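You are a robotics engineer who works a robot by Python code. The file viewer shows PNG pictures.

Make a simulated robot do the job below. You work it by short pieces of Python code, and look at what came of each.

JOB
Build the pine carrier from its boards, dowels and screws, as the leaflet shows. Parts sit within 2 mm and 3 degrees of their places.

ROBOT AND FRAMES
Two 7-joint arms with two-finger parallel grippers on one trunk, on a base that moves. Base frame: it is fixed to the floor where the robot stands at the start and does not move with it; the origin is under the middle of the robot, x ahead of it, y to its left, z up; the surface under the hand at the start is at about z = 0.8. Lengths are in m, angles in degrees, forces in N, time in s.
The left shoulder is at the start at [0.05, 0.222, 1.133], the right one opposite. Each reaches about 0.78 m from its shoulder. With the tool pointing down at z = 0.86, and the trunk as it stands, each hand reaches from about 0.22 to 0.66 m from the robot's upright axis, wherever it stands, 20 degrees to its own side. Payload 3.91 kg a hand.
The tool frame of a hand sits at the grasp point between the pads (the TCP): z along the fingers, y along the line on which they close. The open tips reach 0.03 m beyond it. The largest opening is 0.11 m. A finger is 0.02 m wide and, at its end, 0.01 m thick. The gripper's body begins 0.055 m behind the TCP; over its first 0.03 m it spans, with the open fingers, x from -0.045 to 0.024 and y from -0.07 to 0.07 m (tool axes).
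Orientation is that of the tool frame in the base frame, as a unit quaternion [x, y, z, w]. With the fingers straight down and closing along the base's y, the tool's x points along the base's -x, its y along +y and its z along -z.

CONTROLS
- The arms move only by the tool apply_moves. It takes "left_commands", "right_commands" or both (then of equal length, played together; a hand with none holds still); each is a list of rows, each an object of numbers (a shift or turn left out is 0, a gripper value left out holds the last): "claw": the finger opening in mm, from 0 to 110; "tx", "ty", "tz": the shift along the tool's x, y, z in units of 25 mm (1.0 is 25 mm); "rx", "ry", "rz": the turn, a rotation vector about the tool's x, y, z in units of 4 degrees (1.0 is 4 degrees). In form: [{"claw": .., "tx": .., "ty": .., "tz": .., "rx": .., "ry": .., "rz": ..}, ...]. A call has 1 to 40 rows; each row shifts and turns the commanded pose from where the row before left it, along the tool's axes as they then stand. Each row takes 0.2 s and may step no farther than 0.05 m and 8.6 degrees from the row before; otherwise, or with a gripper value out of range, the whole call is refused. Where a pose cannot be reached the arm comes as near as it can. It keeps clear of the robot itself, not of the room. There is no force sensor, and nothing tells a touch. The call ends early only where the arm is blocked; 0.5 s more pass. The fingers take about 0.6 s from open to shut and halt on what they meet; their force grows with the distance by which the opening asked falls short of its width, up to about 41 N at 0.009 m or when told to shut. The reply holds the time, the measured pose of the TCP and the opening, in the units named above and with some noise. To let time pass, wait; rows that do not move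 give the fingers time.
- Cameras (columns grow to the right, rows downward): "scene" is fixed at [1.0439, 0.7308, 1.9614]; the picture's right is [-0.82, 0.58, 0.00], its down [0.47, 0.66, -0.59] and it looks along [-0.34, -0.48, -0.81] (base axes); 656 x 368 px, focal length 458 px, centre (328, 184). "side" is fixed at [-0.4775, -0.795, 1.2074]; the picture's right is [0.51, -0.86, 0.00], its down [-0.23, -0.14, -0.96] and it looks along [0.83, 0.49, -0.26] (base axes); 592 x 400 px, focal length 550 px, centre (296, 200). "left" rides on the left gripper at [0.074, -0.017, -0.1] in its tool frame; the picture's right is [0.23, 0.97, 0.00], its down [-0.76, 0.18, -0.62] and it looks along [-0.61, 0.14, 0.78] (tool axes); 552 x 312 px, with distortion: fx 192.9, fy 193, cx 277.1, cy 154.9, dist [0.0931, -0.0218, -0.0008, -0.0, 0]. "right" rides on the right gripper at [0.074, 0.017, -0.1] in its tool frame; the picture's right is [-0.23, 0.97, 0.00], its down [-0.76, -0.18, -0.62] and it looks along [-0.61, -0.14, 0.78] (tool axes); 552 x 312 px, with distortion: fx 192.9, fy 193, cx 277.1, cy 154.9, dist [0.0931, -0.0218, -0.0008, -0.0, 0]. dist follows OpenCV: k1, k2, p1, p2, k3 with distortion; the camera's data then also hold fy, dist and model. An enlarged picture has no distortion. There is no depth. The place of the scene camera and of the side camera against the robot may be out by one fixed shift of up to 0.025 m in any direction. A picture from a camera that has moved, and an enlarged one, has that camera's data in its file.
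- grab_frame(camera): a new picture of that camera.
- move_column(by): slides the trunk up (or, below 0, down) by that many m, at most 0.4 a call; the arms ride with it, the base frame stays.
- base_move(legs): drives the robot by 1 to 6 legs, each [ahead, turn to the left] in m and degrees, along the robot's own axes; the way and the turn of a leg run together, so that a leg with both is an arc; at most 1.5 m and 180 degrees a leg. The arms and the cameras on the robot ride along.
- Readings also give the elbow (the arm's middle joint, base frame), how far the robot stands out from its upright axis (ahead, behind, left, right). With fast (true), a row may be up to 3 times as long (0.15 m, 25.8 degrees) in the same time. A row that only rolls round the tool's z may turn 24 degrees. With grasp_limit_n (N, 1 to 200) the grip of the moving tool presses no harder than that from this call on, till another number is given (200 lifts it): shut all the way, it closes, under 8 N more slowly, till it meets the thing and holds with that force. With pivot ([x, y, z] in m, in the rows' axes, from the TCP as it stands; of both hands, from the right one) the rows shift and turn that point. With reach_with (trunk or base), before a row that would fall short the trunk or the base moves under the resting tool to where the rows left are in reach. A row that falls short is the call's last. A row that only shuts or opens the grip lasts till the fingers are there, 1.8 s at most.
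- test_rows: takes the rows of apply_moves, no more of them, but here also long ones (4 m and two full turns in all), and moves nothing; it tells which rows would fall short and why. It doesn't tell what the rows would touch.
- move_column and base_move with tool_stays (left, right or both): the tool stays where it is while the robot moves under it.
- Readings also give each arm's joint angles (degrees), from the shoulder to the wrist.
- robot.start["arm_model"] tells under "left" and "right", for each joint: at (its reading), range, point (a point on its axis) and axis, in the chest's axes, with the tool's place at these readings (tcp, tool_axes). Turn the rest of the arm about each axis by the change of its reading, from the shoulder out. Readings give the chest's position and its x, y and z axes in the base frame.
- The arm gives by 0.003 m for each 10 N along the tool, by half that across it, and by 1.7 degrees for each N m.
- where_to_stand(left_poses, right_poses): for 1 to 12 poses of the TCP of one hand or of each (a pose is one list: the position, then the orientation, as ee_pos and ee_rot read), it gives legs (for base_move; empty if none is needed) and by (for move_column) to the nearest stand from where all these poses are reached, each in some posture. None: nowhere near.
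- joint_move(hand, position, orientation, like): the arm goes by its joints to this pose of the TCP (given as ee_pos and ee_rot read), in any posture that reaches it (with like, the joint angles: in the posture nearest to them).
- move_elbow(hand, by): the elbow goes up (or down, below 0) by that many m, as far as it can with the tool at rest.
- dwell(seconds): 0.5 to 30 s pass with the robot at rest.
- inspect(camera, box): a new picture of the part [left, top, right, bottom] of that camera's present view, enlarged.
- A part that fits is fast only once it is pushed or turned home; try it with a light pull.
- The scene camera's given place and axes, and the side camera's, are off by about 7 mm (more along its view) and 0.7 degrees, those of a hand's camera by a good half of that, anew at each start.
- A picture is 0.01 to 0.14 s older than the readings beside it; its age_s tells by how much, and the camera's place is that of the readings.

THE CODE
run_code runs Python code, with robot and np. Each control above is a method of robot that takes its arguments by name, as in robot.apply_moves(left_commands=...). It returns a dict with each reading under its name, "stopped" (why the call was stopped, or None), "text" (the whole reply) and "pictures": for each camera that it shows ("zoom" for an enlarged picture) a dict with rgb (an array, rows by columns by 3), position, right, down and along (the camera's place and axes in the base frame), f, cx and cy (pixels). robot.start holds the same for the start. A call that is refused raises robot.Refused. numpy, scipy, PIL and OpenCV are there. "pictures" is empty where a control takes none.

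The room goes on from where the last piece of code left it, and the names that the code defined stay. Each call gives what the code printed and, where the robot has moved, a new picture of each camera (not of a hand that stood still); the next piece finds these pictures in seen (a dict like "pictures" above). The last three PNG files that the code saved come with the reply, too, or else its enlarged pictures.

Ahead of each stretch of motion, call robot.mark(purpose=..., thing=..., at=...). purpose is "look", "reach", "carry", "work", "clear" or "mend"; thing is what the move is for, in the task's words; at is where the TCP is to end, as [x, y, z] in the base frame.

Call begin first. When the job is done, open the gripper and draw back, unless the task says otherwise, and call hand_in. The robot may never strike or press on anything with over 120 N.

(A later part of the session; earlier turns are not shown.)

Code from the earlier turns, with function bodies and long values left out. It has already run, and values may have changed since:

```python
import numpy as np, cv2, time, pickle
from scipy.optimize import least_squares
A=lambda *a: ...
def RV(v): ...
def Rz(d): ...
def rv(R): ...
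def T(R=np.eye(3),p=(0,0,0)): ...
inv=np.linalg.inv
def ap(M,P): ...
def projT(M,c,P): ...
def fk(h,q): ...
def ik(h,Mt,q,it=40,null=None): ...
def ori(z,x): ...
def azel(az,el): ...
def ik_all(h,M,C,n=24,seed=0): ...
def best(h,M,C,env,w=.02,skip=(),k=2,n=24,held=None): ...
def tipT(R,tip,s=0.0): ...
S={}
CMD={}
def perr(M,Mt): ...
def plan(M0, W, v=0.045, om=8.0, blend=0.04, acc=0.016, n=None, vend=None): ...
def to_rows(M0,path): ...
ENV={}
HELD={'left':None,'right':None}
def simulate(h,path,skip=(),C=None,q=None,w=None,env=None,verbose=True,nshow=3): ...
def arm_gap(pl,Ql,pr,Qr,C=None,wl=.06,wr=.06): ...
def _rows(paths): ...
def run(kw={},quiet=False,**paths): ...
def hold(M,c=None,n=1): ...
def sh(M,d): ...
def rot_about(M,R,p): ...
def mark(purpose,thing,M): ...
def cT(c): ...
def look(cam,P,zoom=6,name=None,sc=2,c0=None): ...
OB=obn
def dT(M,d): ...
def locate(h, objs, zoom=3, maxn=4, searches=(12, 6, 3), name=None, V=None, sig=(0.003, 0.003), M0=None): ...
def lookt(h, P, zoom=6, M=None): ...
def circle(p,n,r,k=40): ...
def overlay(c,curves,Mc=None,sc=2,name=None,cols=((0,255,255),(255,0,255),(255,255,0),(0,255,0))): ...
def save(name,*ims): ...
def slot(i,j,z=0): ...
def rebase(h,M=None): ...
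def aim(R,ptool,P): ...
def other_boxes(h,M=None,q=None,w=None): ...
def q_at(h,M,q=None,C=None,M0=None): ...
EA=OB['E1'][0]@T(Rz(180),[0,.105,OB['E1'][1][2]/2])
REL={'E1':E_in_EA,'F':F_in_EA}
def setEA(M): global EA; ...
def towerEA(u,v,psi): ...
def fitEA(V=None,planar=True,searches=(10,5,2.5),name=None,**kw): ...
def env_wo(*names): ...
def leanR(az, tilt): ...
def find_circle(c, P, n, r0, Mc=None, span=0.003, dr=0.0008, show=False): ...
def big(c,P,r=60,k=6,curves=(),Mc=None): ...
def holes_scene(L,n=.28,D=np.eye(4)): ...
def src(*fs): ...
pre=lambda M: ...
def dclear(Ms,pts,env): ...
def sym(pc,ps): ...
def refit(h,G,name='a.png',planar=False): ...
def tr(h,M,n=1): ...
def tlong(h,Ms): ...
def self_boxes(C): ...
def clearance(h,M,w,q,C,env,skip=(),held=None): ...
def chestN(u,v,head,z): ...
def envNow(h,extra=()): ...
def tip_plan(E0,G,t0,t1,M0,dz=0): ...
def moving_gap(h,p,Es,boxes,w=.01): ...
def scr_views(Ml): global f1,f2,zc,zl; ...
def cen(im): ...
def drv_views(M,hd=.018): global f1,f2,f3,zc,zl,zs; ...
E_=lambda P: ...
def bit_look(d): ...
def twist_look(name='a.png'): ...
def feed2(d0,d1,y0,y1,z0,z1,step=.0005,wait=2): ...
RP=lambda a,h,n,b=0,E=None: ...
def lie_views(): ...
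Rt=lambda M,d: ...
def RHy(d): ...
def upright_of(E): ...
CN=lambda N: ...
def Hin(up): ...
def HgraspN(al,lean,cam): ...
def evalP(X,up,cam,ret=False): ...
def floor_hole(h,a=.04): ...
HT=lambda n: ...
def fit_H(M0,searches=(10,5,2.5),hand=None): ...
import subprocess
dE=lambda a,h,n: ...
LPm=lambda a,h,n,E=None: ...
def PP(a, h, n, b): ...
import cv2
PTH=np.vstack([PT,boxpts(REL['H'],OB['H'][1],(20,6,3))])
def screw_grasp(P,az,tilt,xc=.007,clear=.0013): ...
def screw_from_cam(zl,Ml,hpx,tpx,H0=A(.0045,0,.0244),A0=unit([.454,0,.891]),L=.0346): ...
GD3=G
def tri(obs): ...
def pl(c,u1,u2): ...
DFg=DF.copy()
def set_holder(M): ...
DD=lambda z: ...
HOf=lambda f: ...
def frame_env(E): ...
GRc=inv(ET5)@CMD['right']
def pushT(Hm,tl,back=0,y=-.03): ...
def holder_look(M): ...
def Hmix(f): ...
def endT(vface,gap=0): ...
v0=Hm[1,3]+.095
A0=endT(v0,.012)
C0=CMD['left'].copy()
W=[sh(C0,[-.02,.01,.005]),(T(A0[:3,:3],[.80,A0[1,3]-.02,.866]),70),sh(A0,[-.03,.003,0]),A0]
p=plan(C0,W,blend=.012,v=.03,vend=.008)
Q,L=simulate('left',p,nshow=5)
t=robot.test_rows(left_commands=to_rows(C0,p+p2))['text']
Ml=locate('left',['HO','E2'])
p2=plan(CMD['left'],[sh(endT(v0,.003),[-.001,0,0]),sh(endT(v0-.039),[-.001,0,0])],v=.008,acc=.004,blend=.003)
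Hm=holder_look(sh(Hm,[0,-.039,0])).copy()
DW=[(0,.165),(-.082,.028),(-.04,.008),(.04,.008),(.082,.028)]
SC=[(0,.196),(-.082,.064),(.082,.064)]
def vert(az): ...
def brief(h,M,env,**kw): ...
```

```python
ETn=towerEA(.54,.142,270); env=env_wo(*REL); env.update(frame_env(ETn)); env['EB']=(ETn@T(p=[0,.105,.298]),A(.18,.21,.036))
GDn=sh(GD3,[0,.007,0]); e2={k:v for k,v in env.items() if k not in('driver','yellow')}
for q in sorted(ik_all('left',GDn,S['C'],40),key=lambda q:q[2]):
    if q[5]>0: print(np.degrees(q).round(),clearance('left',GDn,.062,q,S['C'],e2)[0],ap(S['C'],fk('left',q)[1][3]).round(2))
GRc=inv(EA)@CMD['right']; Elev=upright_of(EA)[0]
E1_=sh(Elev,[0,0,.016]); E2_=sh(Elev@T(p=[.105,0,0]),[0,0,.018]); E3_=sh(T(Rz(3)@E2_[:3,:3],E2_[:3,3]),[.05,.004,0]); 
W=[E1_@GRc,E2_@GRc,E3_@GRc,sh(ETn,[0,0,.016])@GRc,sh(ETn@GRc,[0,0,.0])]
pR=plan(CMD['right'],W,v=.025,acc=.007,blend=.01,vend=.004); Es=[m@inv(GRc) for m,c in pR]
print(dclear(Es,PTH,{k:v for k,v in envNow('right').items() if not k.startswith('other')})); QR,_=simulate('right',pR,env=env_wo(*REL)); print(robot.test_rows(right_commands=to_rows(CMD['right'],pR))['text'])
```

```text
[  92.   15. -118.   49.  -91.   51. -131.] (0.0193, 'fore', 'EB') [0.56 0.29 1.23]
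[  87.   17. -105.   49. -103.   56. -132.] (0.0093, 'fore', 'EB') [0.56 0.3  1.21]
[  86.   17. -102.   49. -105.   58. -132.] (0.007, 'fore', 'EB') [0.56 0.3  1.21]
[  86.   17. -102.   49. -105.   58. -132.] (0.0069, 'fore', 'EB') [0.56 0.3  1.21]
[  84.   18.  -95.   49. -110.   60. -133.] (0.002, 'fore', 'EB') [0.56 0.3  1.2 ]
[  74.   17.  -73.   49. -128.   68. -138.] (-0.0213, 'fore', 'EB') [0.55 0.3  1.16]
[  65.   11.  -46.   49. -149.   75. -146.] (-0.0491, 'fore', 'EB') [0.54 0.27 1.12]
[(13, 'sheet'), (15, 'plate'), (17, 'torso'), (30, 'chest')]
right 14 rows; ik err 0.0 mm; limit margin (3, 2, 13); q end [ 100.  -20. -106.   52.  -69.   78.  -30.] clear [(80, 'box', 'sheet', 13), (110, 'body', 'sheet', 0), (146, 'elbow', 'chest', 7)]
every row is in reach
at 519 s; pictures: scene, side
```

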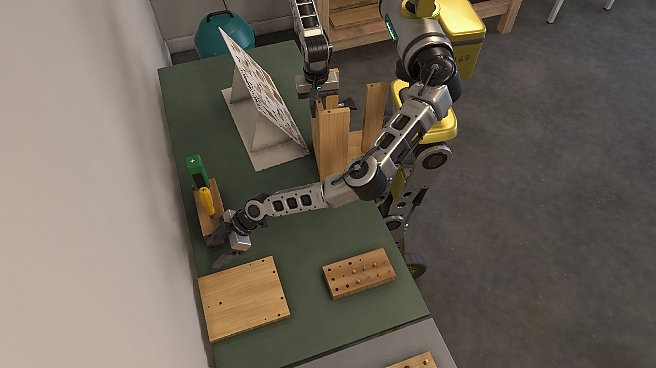

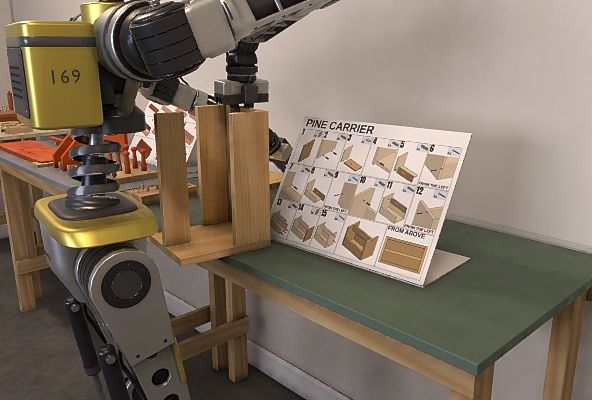

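```python
ETn=towerEA(.532,.142,270)
W=[E1_@GRc,E2_@GRc,E3_@GRc,sh(ETn,[0,0,.016])@GRc,sh(ETn@GRc,[0,0,.001])]
pr=plan(CMD['right'],W,v=.025,acc=.007,blend=.01,vend=.004); Es=[m@inv(GRc) for m,c in pr]
DS=slot(2,1); GD=tipT(vert(270),DS+[0,0,.0013]); HD=sh(GD,[0,0,.026])
C0=CMD['left'].copy(); Wl=[sh(C0,[-.005,.022,.006]),(T(C0[:3,:3]@RV(rv(C0[:3,:3].T@HD[:3,:3])*.45),[.75,.42,.93]),None),(sh(HD,[.02,0,.035]),13),HD]
pL=plan(C0,Wl,blend=.015,vend=.01); pR=hold(CMD['right'],None,8)+pr
QL,L=simulate('left',pL,env=env_wo(*REL),nshow=5); QR,_=simulate('right',pR,env=env_wo(*REL)); g=arm_gap(pL,QL,pR,QR); print(g,[(i,c) for i,(m,c) in enumerate(pL) if c is not None])
worst=9
for i,(m,c) in enumerate(pR):
    j=min(i,len(pL)-1); worst=min(worst,dclear([m@inv(GRc)],PTH[::3],other_boxes('right',pL[j][0],QL[j],.06))[0][0]/1e3)
dc=dclear(Es,PTH,{k:v for k,v in envNow('right').items() if not k.startswith('other')}); print('frame to left arm',worst,dc)
R_,n=_rows({'left':pL,'right':pR}); t=robot.test_rows(**R_)['text']; print(t,n)
assert g[0]>.03 and worst>.03 and 'every' in t and dc[0][0]>=10
mark('reach','dowel',GD); GRr=inv(EA)@S['right']
run(left=pL,right=pR)
refit('right',GRr); print(perr(EA,ETn))
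Ml=locate('left',['B','E2']); print('L true-cmd',perr(Ml,HD))
```

```text
left 17 rows; ik err 0.0 mm; limit margin (28, 5, 1); q end [ 56.  92. -87. 103. -97.  60. -68.] clear [(7, 'finger', 'holder', 0), (12, 'tip', 'pins', 16), (25, 'body', 'yellow', 0), (27, 'tip', 'E2', 0), (27, 'tip', 'block', 16)]
right 22 rows; ik err 0.0 mm; limit margin (4, 2, 21); q end [ 101.  -19. -105.   55.  -69.   78.  -28.] clear [(83, 'box', 'sheet', 21), (106, 'body', 'sheet', 0), (146, 'elbow', 'chest', 15)]
(0.173, 'cam', 'cam', 13) [(7, 13)]
frame to left arm 0.054 [(13, 'sheet'), (15, 'plate'), (17, 'torso'), (30, 'chest')]
every row is in reach 22
left joints allow a turn about the tool's z of : [100.0, -240.0]
right joints allow a turn about the tool's z of : [200.0, -140.0]
left [0.5528 0.494  0.8884] w 12.9 q [ 54.  92. -84. 102. -96.  60. -69.] err mm [0.8 2.2 0.6] deg [-0.18  0.14  0.37]
right [0.6302 0.1627 1.0522] w 15.9 q [ 100.  -19. -104.   53.  -69.   79.  -29.] err mm [2.5 0.9 4.8] deg [ 0.32  0.22 -0.39]
chest [0.1778 0.0589 1.2312] head -8.59 t 523.4
fit ['E1', 'F', 'S1', 'S2', 'H'] moved mm [-1.42 -0.28 -0.96] deg [-0.06 -0.12  0.19] n 524 sd [0.  0.1 0.1 0.7 0.4 0.3]
   med px 0.59, share within 1 px 0.63
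   End A centre [0.5319 0.1447 0.8167] a [-0.001  1.     0.008] n [-0.001 -0.008  1.   ] psi -89.92
corners [[0.637, 0.055, 0.8005], [0.6367, 0.235, 0.802], [0.512, 0.0548, 0.8003], [0.5117, 0.2348, 0.8018]]
(array([-0.1454,  2.8742,  1.4016]), array([ 0.4765, -0.0548,  0.0814]))
locate left seen-read mm [ 0.23 -3.09  0.51] deg [0.11 0.09 0.09] n 295 med 0.10 sd [0.03 0.04 0.03 0.6  0.23 0.23]
L true-cmd (array([ 1.0646, -0.9214,  1.1028]), array([-0.0773,  0.2271,  0.4661]))
at 523 s; pictures: scene, right, left, side, a.png
```

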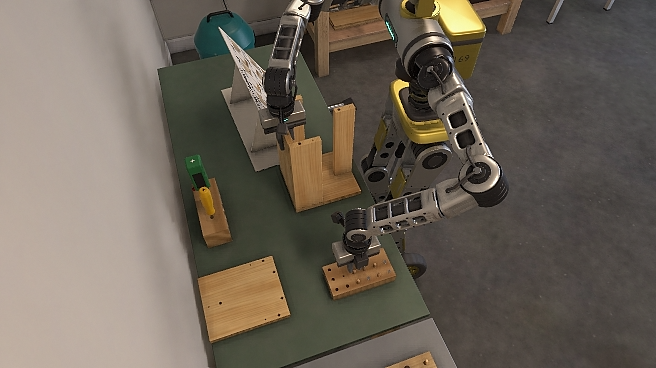

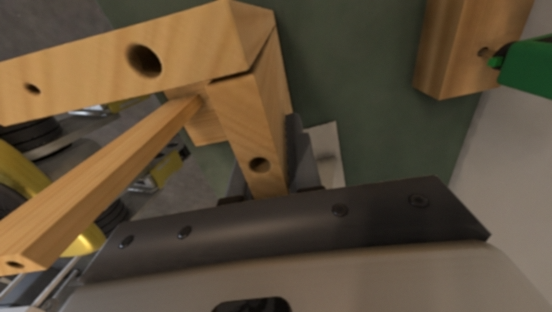

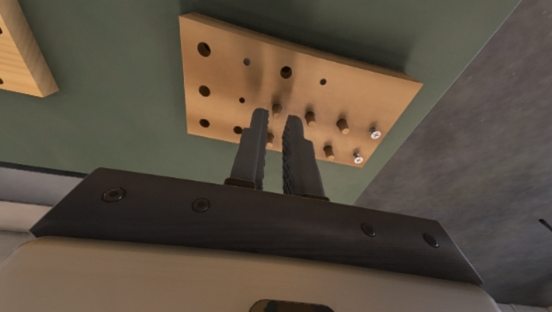

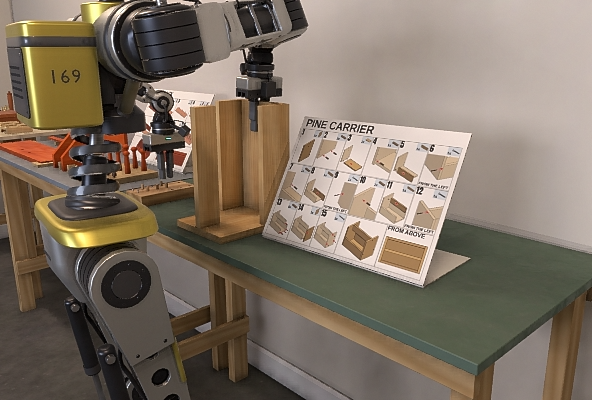

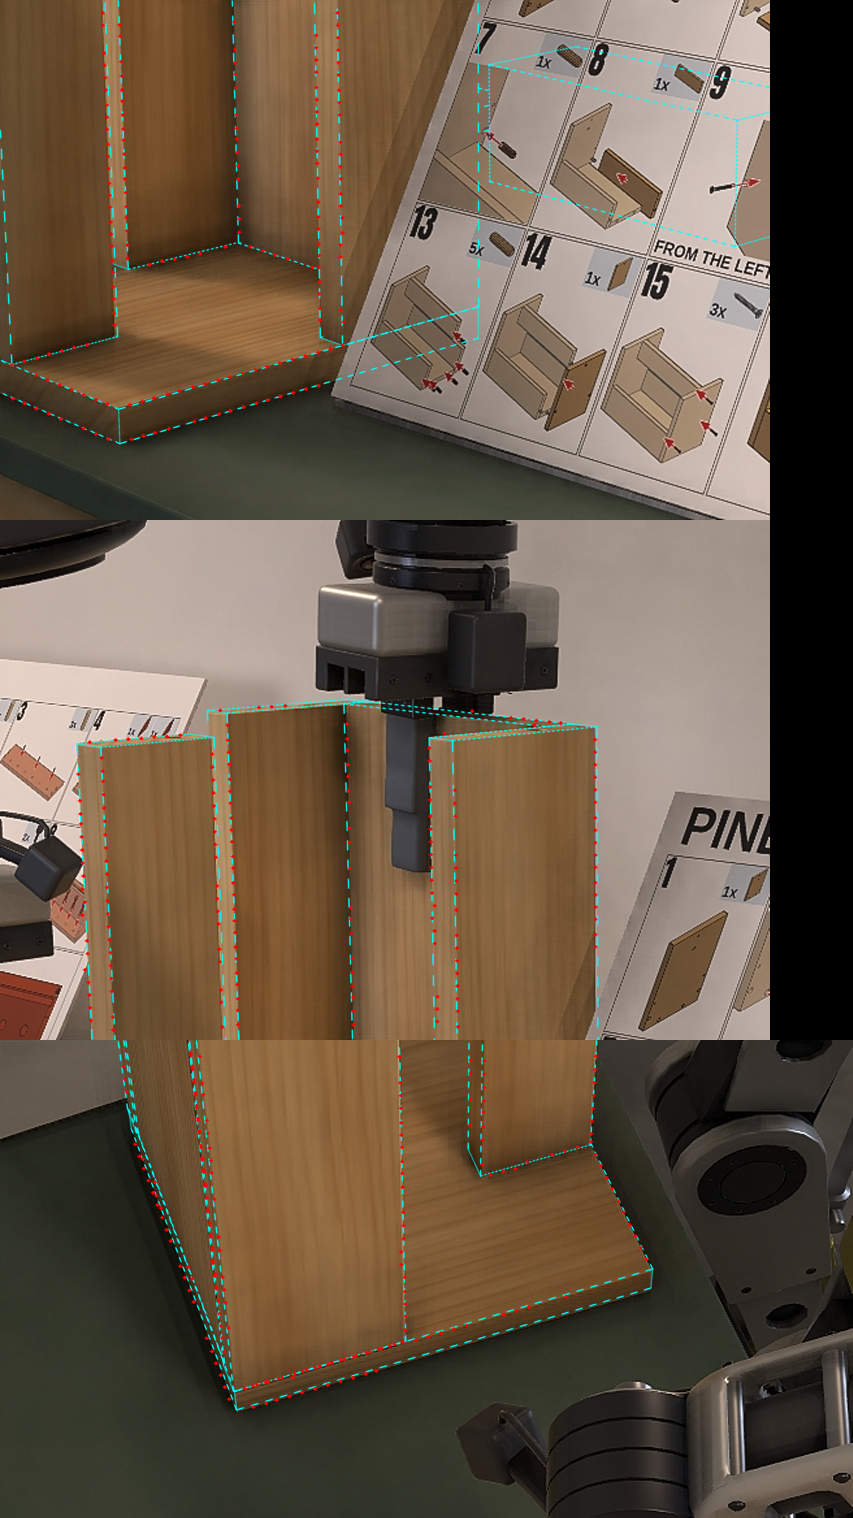

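```python
rebase('left',Ml)
p0=ap(EA,[-.09,0,-.0156]); Rn=rot_about(sh(CMD['right'],[0,0,.002]),RV(EA[:3,1]*np.radians(.45)),p0)
Up=sh(Rn,[0,0,.10]); RS3=T(Rn[:3,:3],[.50,-.16,1.16])
pR=hold(Rn)+hold(Rn,45,2)+plan(Rn,[Up,RS3],blend=.02)
setEA(upright_of(EA)[0]); ENV.update({k:OB[k] for k in REL})
QR,L=simulate('right',pR[3:],w=.045,nshow=4); assert L[0][0]>.004
run(left=plan(CMD['left'],[GD],acc=.007),right=pR)
fitEA(None,planar=True,searches=(8,4,2.5)); ENV.update({k:OB[k] for k in REL})
o=holes_scene([(a,h_,.004) for a,h_ in DW]+[(a,h_,.0015) for a,h_ in SC],n=.28)
Ml=locate('left',['B','E2']); print('L true-cmd',perr(Ml,GD),'dowel in tool',ap(inv(Ml),DS)*1e3)
```

```text
right 12 rows; ik err 0.0 mm; limit margin (3, 2, 0); q end [119.  50. -99. 120. -66.  90. -30.] clear [(14, 'tip', 'F', 0), (26, 'tip', 'S1', 4), (42, 'body', 'S2', 0), (44, 'tip', 'S2', 1)]
left joints allow a turn about the tool's z of : [100.0, -240.0]
right joints allow a turn about the tool's z of : [220.0, -140.0]
left [0.5511 0.4941 0.8625] w 12.9 q [ 51.  89. -86.  99. -98.  55. -68.] err mm [-0.9  2.3  0.7] deg [ 0.43 -0.18 -0.2 ]
right [ 0.4999 -0.1608  1.1614] w 44.7 q [ 119.   50. -100.  120.  -66.   89.  -30.] err mm [-0.1 -0.8  1.4] deg [ 0.15 -0.03 -0.4 ]
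chest [0.177  0.0576 1.234 ] head -8.60 t 527.3
fit ['E1', 'F', 'S1', 'S2', 'H'] moved mm [0.32 0.38 0.  ] deg [-0.   -0.   -0.43] n 421 sd [0.  0.1 0.  0.  0.  0.5]
   med px 0.37, share within 1 px 0.84
   End A centre [0.5322 0.1455 0.8154] a [ 0.006  1.    -0.   ] n [-0.  0.  1.] psi -90.35
(0, 0.165) [  0.7  165.02 280.  ] r 4.20 sc 0.81
(-0.082, 0.028) [-81.3   28.02 280.  ] r 4.15 sc 0.83
(-0.04, 0.008) [-39.5    8.06 280.  ] r 4.15 sc 0.82
(0.04, 0.008) [ 40.34   8.14 280.  ] r 4.20 sc 0.79
(0.082, 0.028) [ 82.82  28.19 280.  ] r 4.15 sc 0.83
(0, 0.196) [  0.46 195.94 280.  ] r 1.40 sc 0.80
(-0.082, 0.064) [-81.7   64.06 280.  ] r 1.35 sc 0.75
(0.082, 0.064) [ 82.7   64.14 280.  ] r 1.35 sc 0.73
locate left seen-read mm [ 1.25  0.68 -0.42] deg [-0.28  0.15 -0.01] n 144 med 0.13 sd [0.03 0.05 0.05 1.51 0.34 0.5 ]
L true-cmd (array([0.387 , 2.9902, 0.266 ]), array([ 0.1495, -0.0396, -0.209 ])) dowel in tool [ 3.074   0.3977 31.5579]
at 527 s; pictures: scene, right, left, side, 1556_zoom.png, 1557_zoom.png, 1558_zoom.png
```

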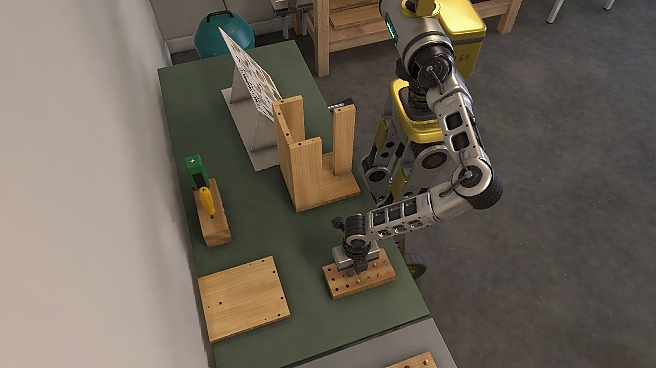

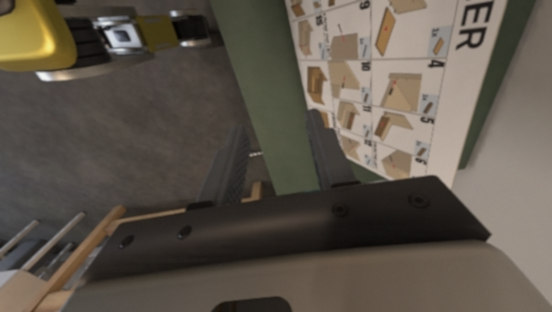

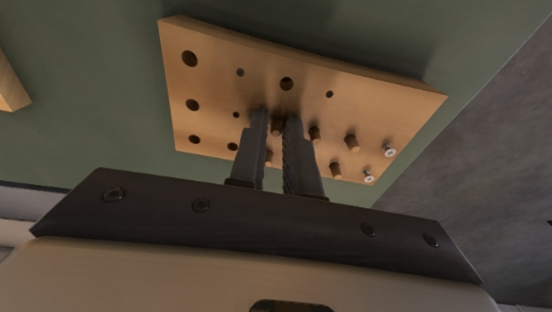

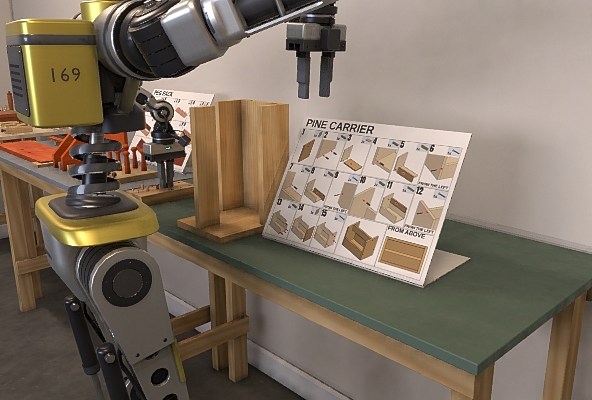

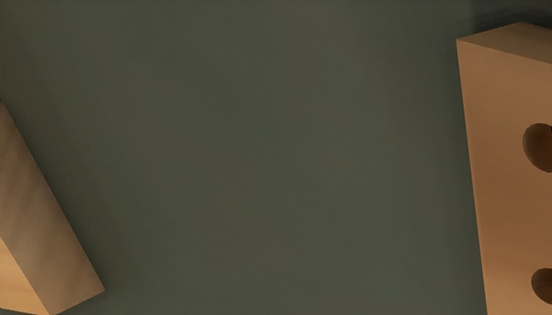

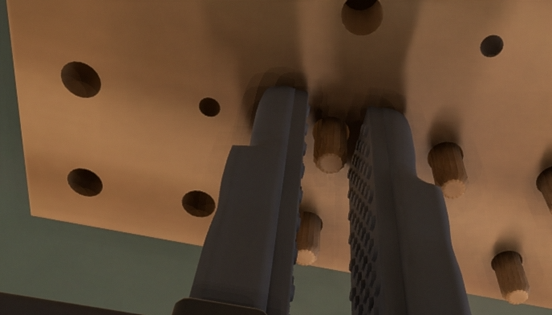

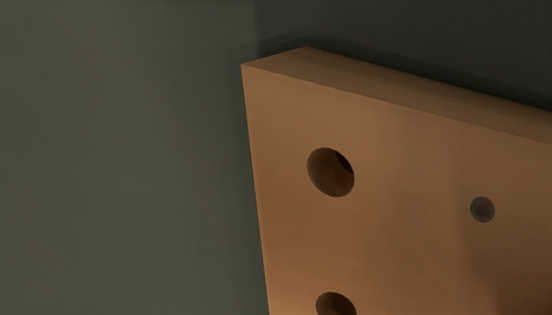

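```python
def holes_hand(h,Ps,M,r=.0045,n=A(0,0,1),span=.005,zoom=6):
    D=[];ims=[]
    for P in Ps:
        z=lookt(h,P,zoom,M); Pc,rr,sc=find_circle(z,P,n,r,span=span,dr=.0006); D.append(P-Pc); print('  hole true-model',((P-Pc)*1e3).round(2),'r %.2f sc %.2f'%(rr*1e3,sc)); ims.append(big(z,Pc,100,2,[circle(Pc,n,rr,12)])[0])
    return np.array(D),np.hstack(ims)
D,im=holes_hand('left',[slot(2,2),slot(0,1),slot(0,2)],Ml)
z=lookt('left',DS+[0,0,.008],6,Ml); save('a.png',im,overlay(z,[circle(DS+[0,0,.015],[0,0,1],.003,12),circle(DS,[0,0,1],.004,12)]))
```

```text
hole true-model [ 0.06 -3.54  0.  ] r 4.50 sc 0.76
  hole true-model [ 0.02 -3.26  0.  ] r 4.45 sc 0.93
  hole true-model [ 0.02 -3.38  0.  ] r 4.50 sc 0.86
at 527 s; pictures: a.png
```

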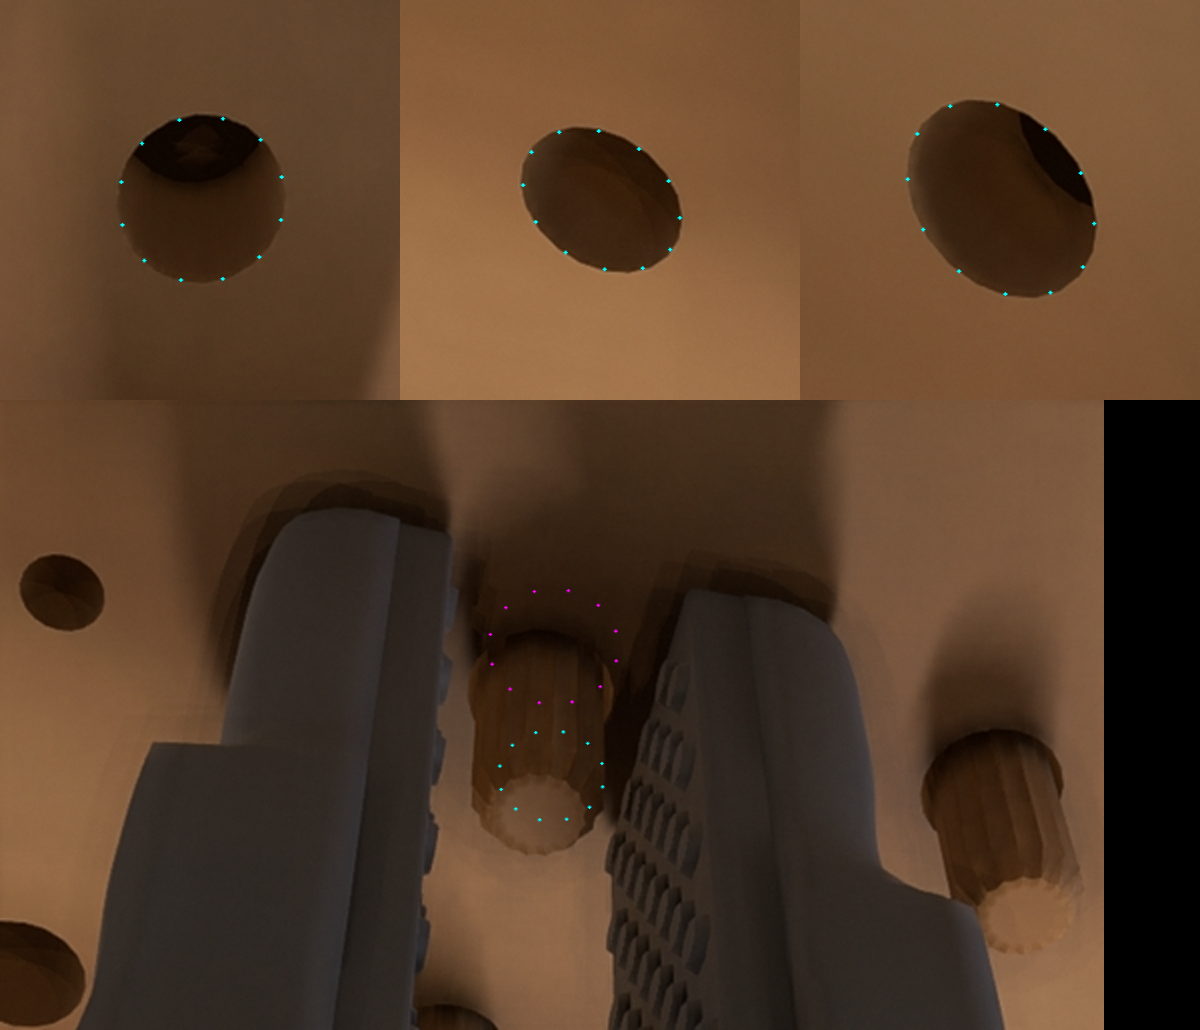

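```python
def loc_holes(h,L,M0=None,zoom=6,span=.005,show=None,sig=(.004,.003)):
    # L: list of (point, radius); gives the hand's true pose
    M0=S[h] if M0 is None else M0; obs=[]; ims=[]
    for P,r in L:
        z=lookt(h,P,zoom,M0); Pc,rr,sc=find_circle(z,P,A(0,0,1),r,span=span,dr=.0005); ims.append(big(z,Pc,100,2,[circle(Pc,[0,0,1],rr,12)])[0])
        if sc>.5: obs.append((z,inv(M0)@z['M'],projT(z['M'],z,Pc)[0],P))
        else: print('  weak hole',P.round(3),round(sc,2))
    def f(x):
        M=dT(M0,x); return np.concatenate([x/np.r_[[sig[0]]*3,[sig[1]]*3]]+[(projT(M@Cm,z,P)[0]-uv)/1.0 for z,Cm,uv,P in obs])
    s=least_squares(f,np.zeros(6),x_scale=.001); M=dT(M0,s.x); print('loc',h,len(obs),'holes; true-read',perr(M,S[h])[0].round(2),'res',np.abs(s.fun[6:]).max().round(1))
    if show: save(show,np.hstack(ims))
    S[h+'true']=M; OFF[h]=M[:3,3]-S[h][:3,3]; return M
OFF={}
BH=[(slot(2,2),.0045),(slot(0,1),.0045),(slot(0,2),.0045),(slot(0,0),.0045)]
Ml=loc_holes('left',BH,sh(S['left'],[.001,-.003,0])); dt=ap(inv(Ml),DS); print('dowel in tool',dt*1e3)
rebase('left',Ml); run(left=hold(Ml,0),quiet=True); print('w',S['leftw'])
DTip=A(dt[0],0,dt[2]+.0152); DAx=Ml[:3,:3].T@A(0,0,-1)
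HELD['left']=np.array([DTip])
def top(a,h_,dn=0): return ap(EA,[a,h_,.28+dn])
def dow_at(P,dz,az=270):
    R=vert(az); R=RV(np.cross(R@DAx,[0,0,-1]))@R; return aim(R,DTip,P+[0,0,dz])
Pt=top(-.082,.028); T8=dow_at(Pt,.009)
W=[sh(Ml,[0,0,.04]),T(T8[:3,:3],[.575,.40,1.08]),T(T8[:3,:3],[.595,.27,1.175]),sh(T8,[0,.02,.022]),T8]
p=plan(CMD['left'],W,blend=.025,vend=.008); Q,L=simulate('left',p[2:],nshow=4); g=arm_gap(p[2:],Q,[(S['right'],None)],[S['rightq']]); print(g)
t=robot.test_rows(left_commands=to_rows(CMD['left'],p))['text']; print(t)
```

```text
loc left 4 holes; true-read [ 1.14 -2.94 -0.44] res 0.3
dowel in tool [-0.3917  0.3781 31.5457]
left joints allow a turn about the tool's z of : [100.0, -240.0]
w 0.0061
left 15 rows; ik err 0.0 mm; limit margin (2, 6, 6); q end [ 94.  24. -75.  96. -85. 107.  -8.] clear [(9, 'held', 'S1', 14), (18, 'held', 'F', 14), (32, 'held', 'S2', 8), (57, 'held', 'pins', 0)]
(0.081, 'cam', 'cam', 14)
every row is in reach
at 528 s; pictures: scene, left, side, 1565_zoom.png, 1566_zoom.png, 1567_zoom.png
```

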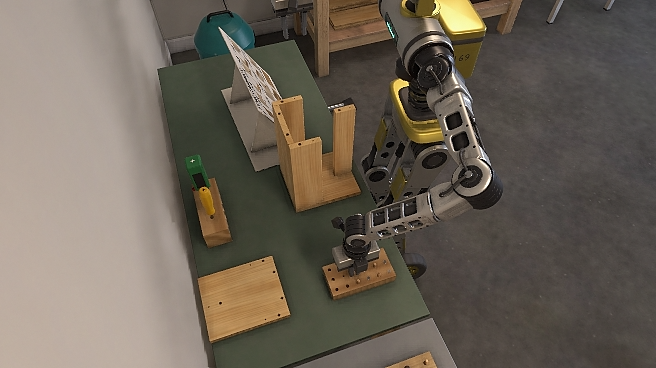

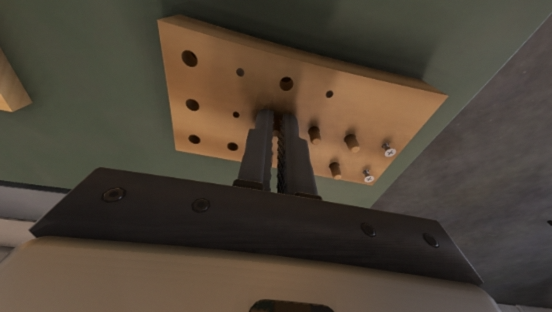

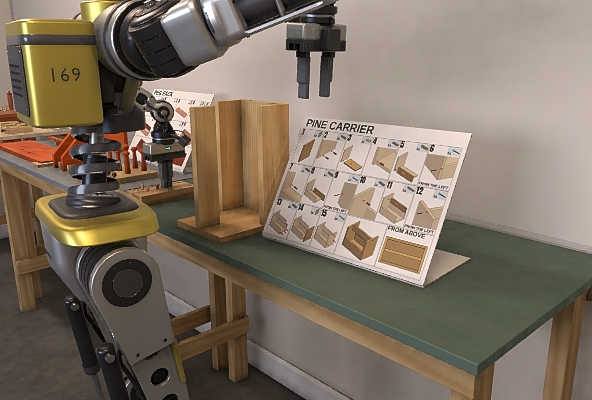

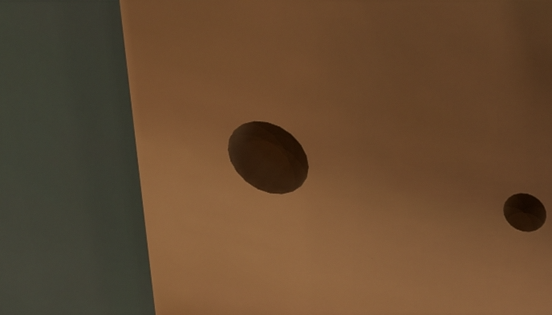

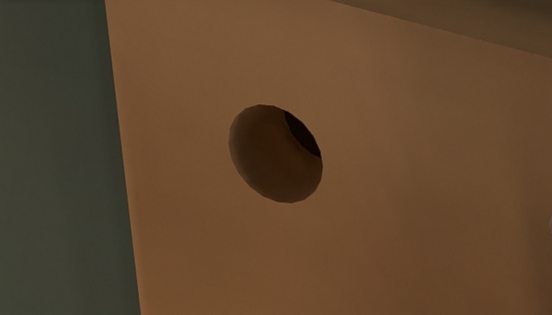

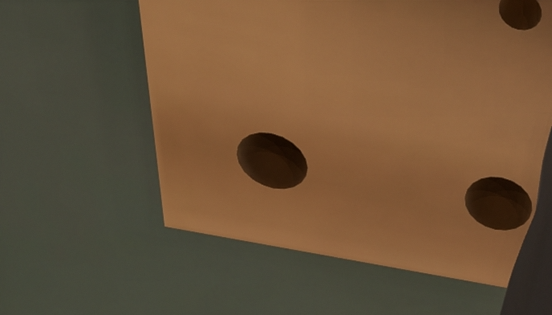

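```python
mark('carry','dowel',dow_at(Pt,-.008))
run(left=p)
def top_views(Ml,P):
    tp=ap(Ml,DTip); cv=[circle(P,[0,0,1],.004,16),circle(tp,[0,0,1],.003,12),circle(tp+[0,0,.0012],[0,0,1],.004,12)]
    z=lookt('left',(tp+P)/2,6,Ml); zs=look('side',(tp+P)/2,6); zc=look('scene',(tp+P)/2,6)
    save('a.png',np.hstack([big(z,(tp+P)/2,110,2,cv)[0],big(zs,(tp+P)/2,55,4,cv)[0],big(zc,(tp+P)/2,55,4,cv)[0]]))
Ml=loc_holes('left',[(Pt,.0041),(top(-.082,.064),.0014),(top(-.04,.008),.0041),(top(0,.165),.0041)],sh(S['left'],[.001,-.003,0]),show='b.png')
print('tip-hole',(ap(Ml,DTip)-Pt)*1e3); top_views(Ml,Pt)
```

```text
left joints allow a turn about the tool's z of : [160.0, -210.0]
left [0.6076 0.0664 1.1515] w 6.1 q [104.  26. -87.  97. -76.  98. -10.] err mm [-0.9  4.1  0.4] deg [-0.02  0.17 -0.2 ]
chest [0.177  0.0572 1.2307] head -8.60 t 531.7
  weak hole [0.629 0.105 1.095] 0.42
loc left 3 holes; true-read [ 0.88 -1.87  0.34] res 0.8
tip-hole [-0.1975  2.2132  9.6918]
at 532 s; pictures: scene, left, side, b.png, a.png
```

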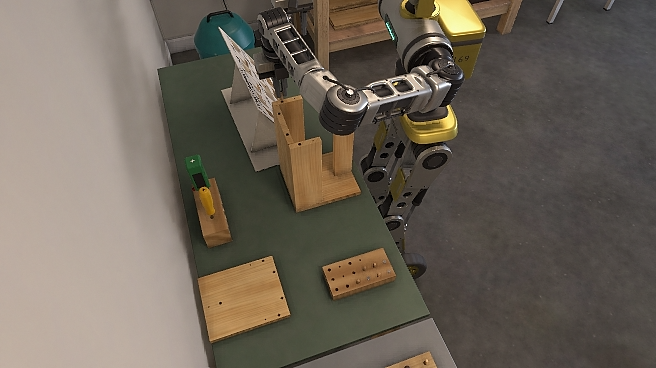

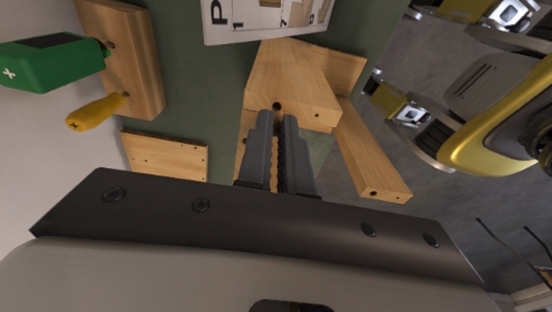

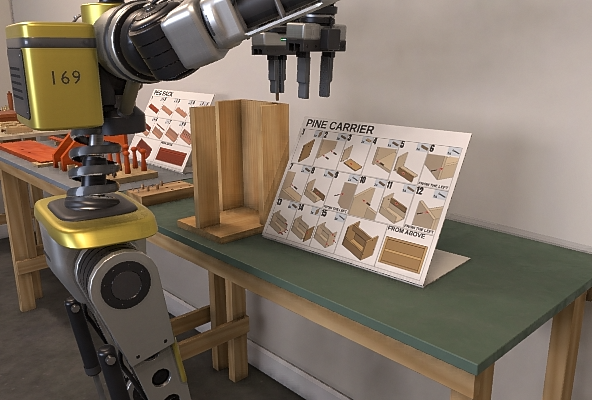

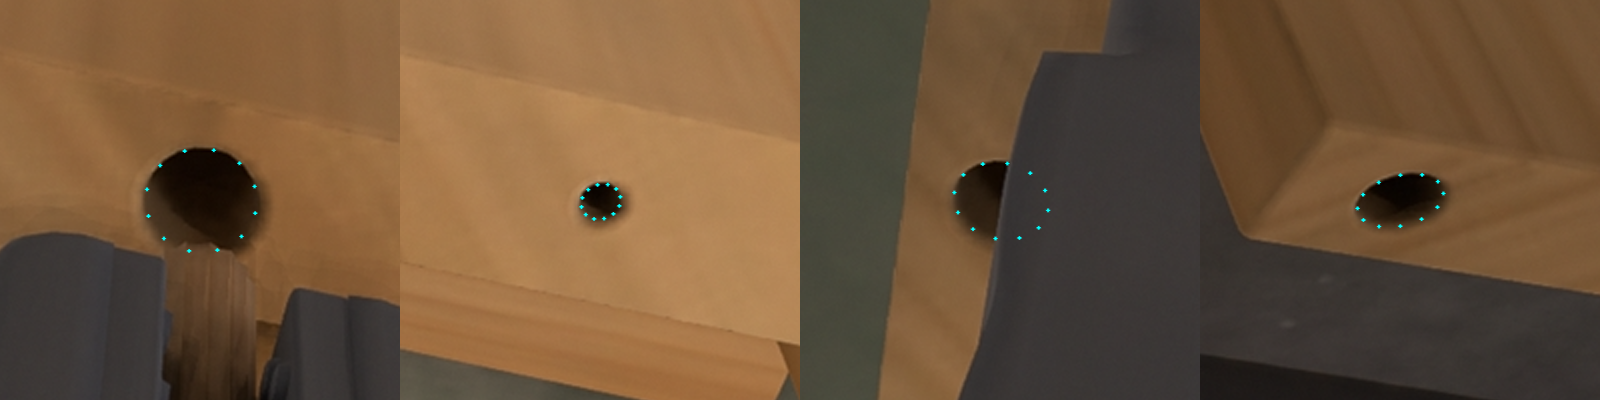

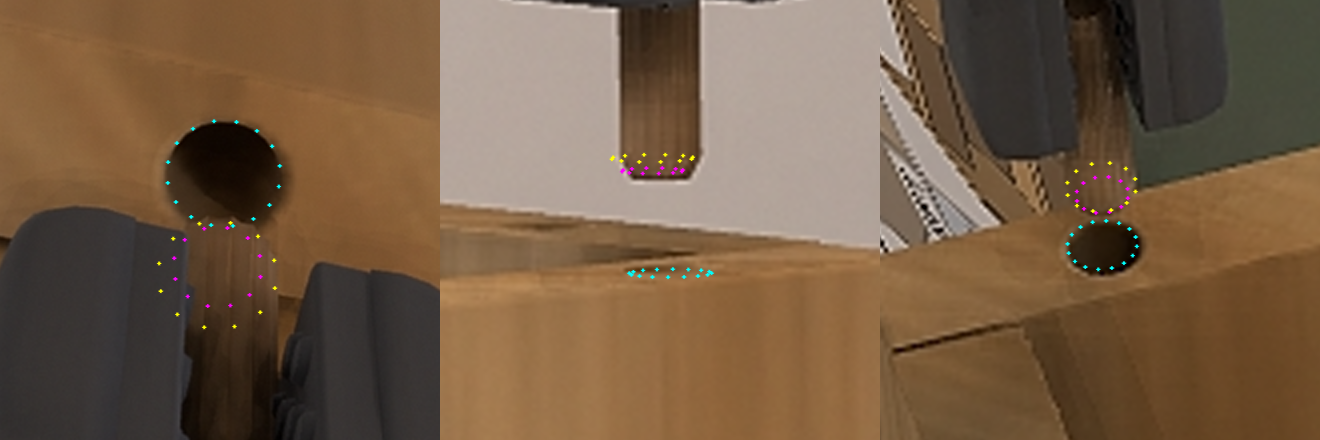

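```python
Ml=sh(Ml,[.0002,-.0006,-.0006]); rebase('left',Ml); OFF['left']=Ml[:3,3]-S['left'][:3,3]
def start_dowel(P):
    I1=dow_at(P,.0015); I2=dow_at(P,-.0145); mark('work','dowel',dow_at(P,-.008))
    run(left=plan(CMD['left'],[I1],acc=.004)+plan(I1,[I2],v=.004,acc=.004)); Mt=sh(S['left'],OFF['left']); print('tip-hole by reading',((ap(Mt,DTip)-P)*1e3).round(2)); return Mt
Mt=start_dowel(Pt); top_views(Mt,Pt)
```

```text
left joints allow a turn about the tool's z of : [160.0, -210.0]
left [0.6083 0.0645 1.1357] w 6.1 q [102.  27. -88.  98. -78.  96.  -9.] err mm [-0.2  2.2  8.1] deg [-0.25 -0.51 -0.04]
chest [0.1758 0.058  1.2299] head -8.60 t 533.4
tip-hole by reading [ 1.32 -0.44 -6.71]
at 533 s; pictures: scene, left, side, a.png
```

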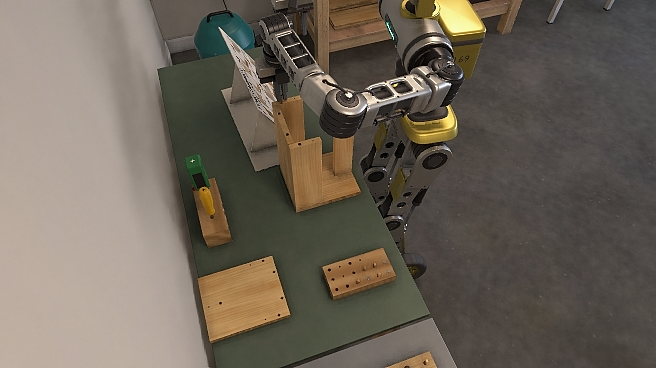

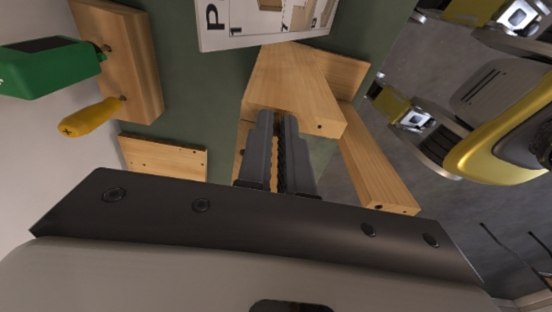

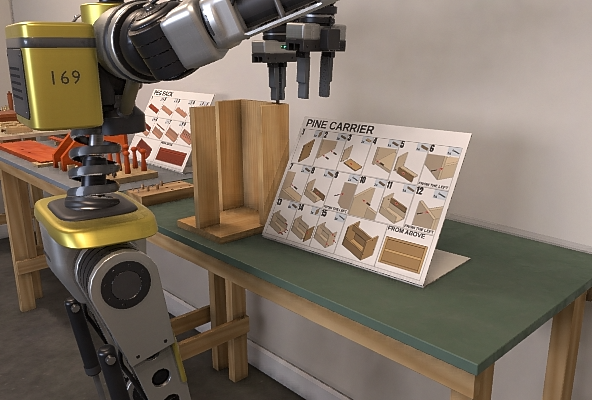

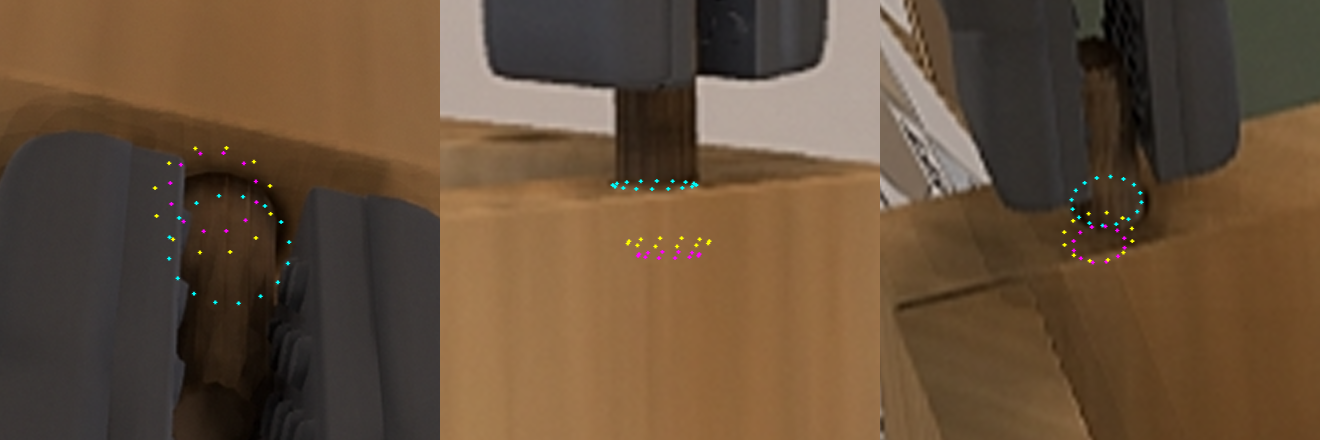

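```python
def dowel_height(P,name='a.png'):
    zs=look('side',P+[0,0,.008],6); cv=[circle(P,[0,0,1],.004,12),circle(P+[0,0,.011],[0,0,1],.003,12)]; save(name,big(zs,P+[0,0,.008],60,7,cv)[0])
def press_dowel(P,depth=.009,az=270):
    E_=sh(CMD['left'],[0,0,.0075]); Up=tipT(vert(az),P+[0,0,.0275]); Dn=tipT(vert(az),P+[0,0,-depth])
    run(left=hold(E_)+hold(E_,13),quiet=True); run(left=plan(E_,[Up],acc=.008)+hold(Up,0),quiet=True); mark('work','dowel',tipT(vert(az),P+[0,0,.011]))
    run(left=plan(Up,[Dn],v=.005,acc=.005)); Mt=sh(S['left'],OFF['left']); print('tips above the end, by reading',((ap(Mt,[0,0,.03])-P)*1e3).round(2)); dowel_height(P)
press_dowel(Pt)
```

```text
left joints allow a turn about the tool's z of : [160.0, -210.0]
left joints allow a turn about the tool's z of : [160.0, -210.0]
left joints allow a turn about the tool's z of : [160.0, -180.0]
left [0.6066 0.0645 1.1379] w 0.3 q [102.  27. -87.  99. -79.  96.  -9.] err mm [-2.1  1.5 21.5] deg [-0.74 -1.17 -0.04]
chest [0.1733 0.0585 1.2301] head -8.59 t 537.6
tips above the end, by reading [-0.42 -1.35 12.24]
at 538 s; pictures: scene, left, side, a.png
```

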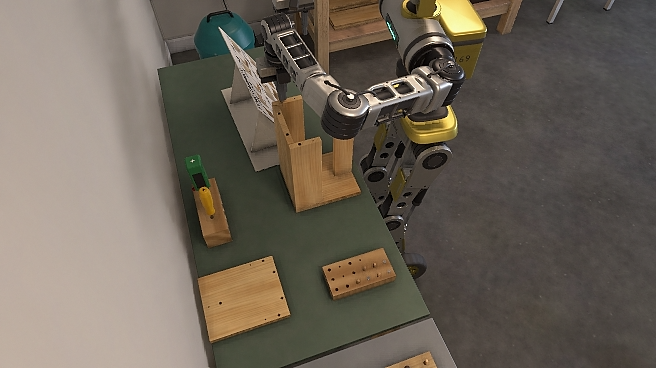

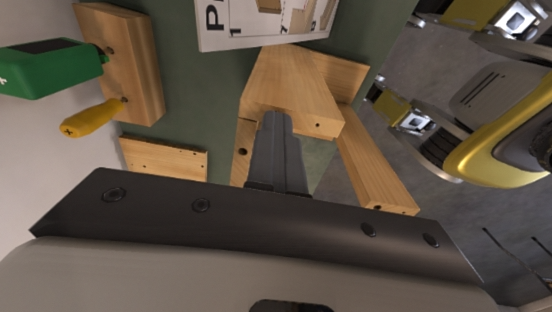

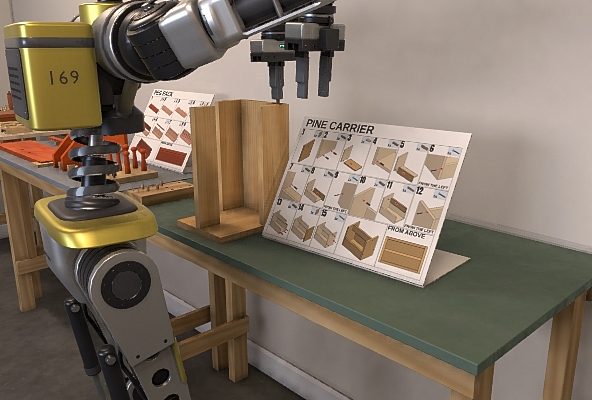

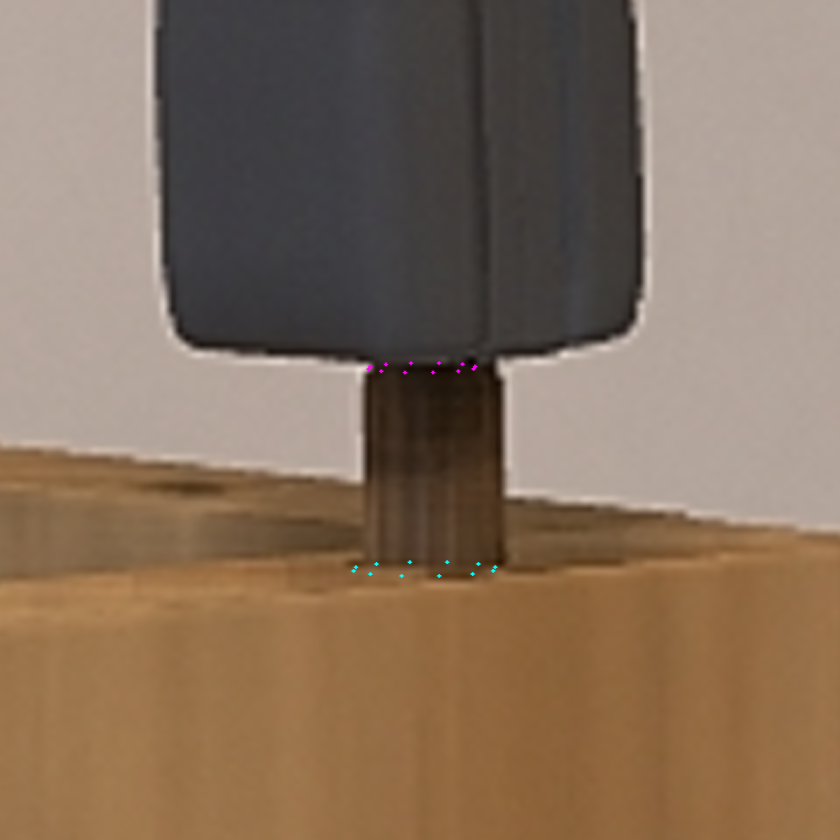

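```python
def press_more(P,d=.0035):
    run(left=plan(CMD['left'],[sh(CMD['left'],[.0005,0,-d])],v=.002,acc=.002)); Mt=sh(S['left'],OFF['left']); print('tips above the end, by reading',((ap(Mt,[0,0,.03])-P)*1e3).round(2)); dowel_height(P)
press_more(Pt)
```

```text
left joints allow a turn about the tool's z of : [160.0, -180.0]
left [0.6069 0.0652 1.1354] w 0.3 q [102.  27. -87.  99. -79.  96.  -9.] err mm [-2.3  2.2 22.5] deg [-0.74 -1.17 -0.13]
chest [0.173  0.0585 1.23  ] head -8.60 t 538.3
tips above the end, by reading [-0.1  -0.64  9.74]
at 538 s; pictures: scene, side, a.png
```

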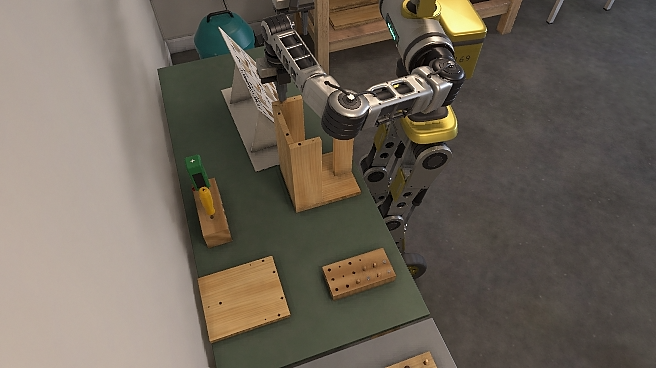

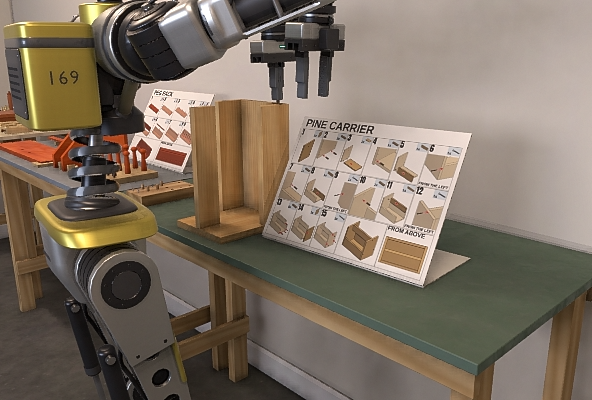

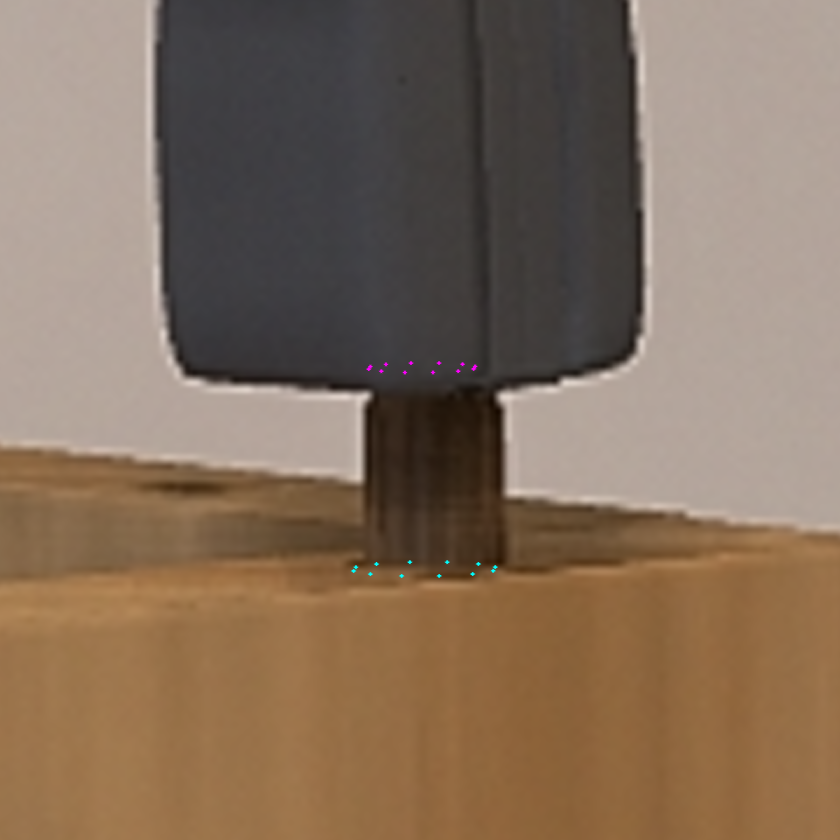

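```python
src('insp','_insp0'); print(subprocess.run("ls /workdir/pics | wc -l; ls -t /workdir/pics | head -5; ls /workdir/pics | grep -E '^129[0-9]'",shell=True,capture_output=True,text=True).stdout)
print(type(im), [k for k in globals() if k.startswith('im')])
```

```text
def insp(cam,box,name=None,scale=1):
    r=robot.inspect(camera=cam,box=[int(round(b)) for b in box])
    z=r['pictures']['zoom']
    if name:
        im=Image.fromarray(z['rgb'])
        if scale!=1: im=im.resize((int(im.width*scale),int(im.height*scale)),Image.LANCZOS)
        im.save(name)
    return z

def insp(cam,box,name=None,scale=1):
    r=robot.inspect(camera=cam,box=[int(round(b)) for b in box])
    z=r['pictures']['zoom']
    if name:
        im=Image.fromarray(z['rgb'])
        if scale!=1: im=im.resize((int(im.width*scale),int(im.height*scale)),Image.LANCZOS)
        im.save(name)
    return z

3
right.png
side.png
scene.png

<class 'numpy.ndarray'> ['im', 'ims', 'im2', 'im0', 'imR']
at 538 s; pictures: none, as the robot has not moved
```

```python
def avg_side(P,k=4): 
    zs=[look('side',P,6) for i in range(k)]; z=dict(zs[0]); z['rgb']=np.mean([q['rgb'] for q in zs],0).astype(np.uint8); return z
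za=avg_side(Pt+[0,0,.008])
press_more(Pt,.0016)
zb=avg_side(Pt+[0,0,.008])
def vshift(za,zb,P,r=22):
    u=np.round(projT(cT(za),za,P)[0]).astype(int); a=za['rgb'][u[1]-r:u[1]+r,u[0]-r:u[0]+r].mean(2).astype(np.float32); b=zb['rgb'][u[1]-r:u[1]+r,u[0]-r:u[0]+r].mean(2).astype(np.float32)
    W_=np.eye(2,3,dtype=np.float32); cc,W_=cv2.findTransformECC(a,b,W_,cv2.MOTION_TRANSLATION); return W_[:,2]*np.linalg.norm(cT(za)[:3,3]-P)/za['f']*1e3
print('fingertip moved mm (right, down)',vshift(za,zb,Pt+[0,0,.014]))
```

```text
left joints allow a turn about the tool's z of : [160.0, -180.0]
left [0.6069 0.0651 1.1349] w 0.3 q [102.  27. -87.  99. -79.  96.  -9.] err mm [-2.8  2.1 23.6] deg [-0.97 -1.28 -0.04]
chest [0.1729 0.0584 1.2299] head -8.60 t 538.7
tips above the end, by reading [-0.01 -0.85  9.25]
fingertip moved mm (right, down) [0.0055 0.522 ]
at 539 s; pictures: scene, side, a.png
```

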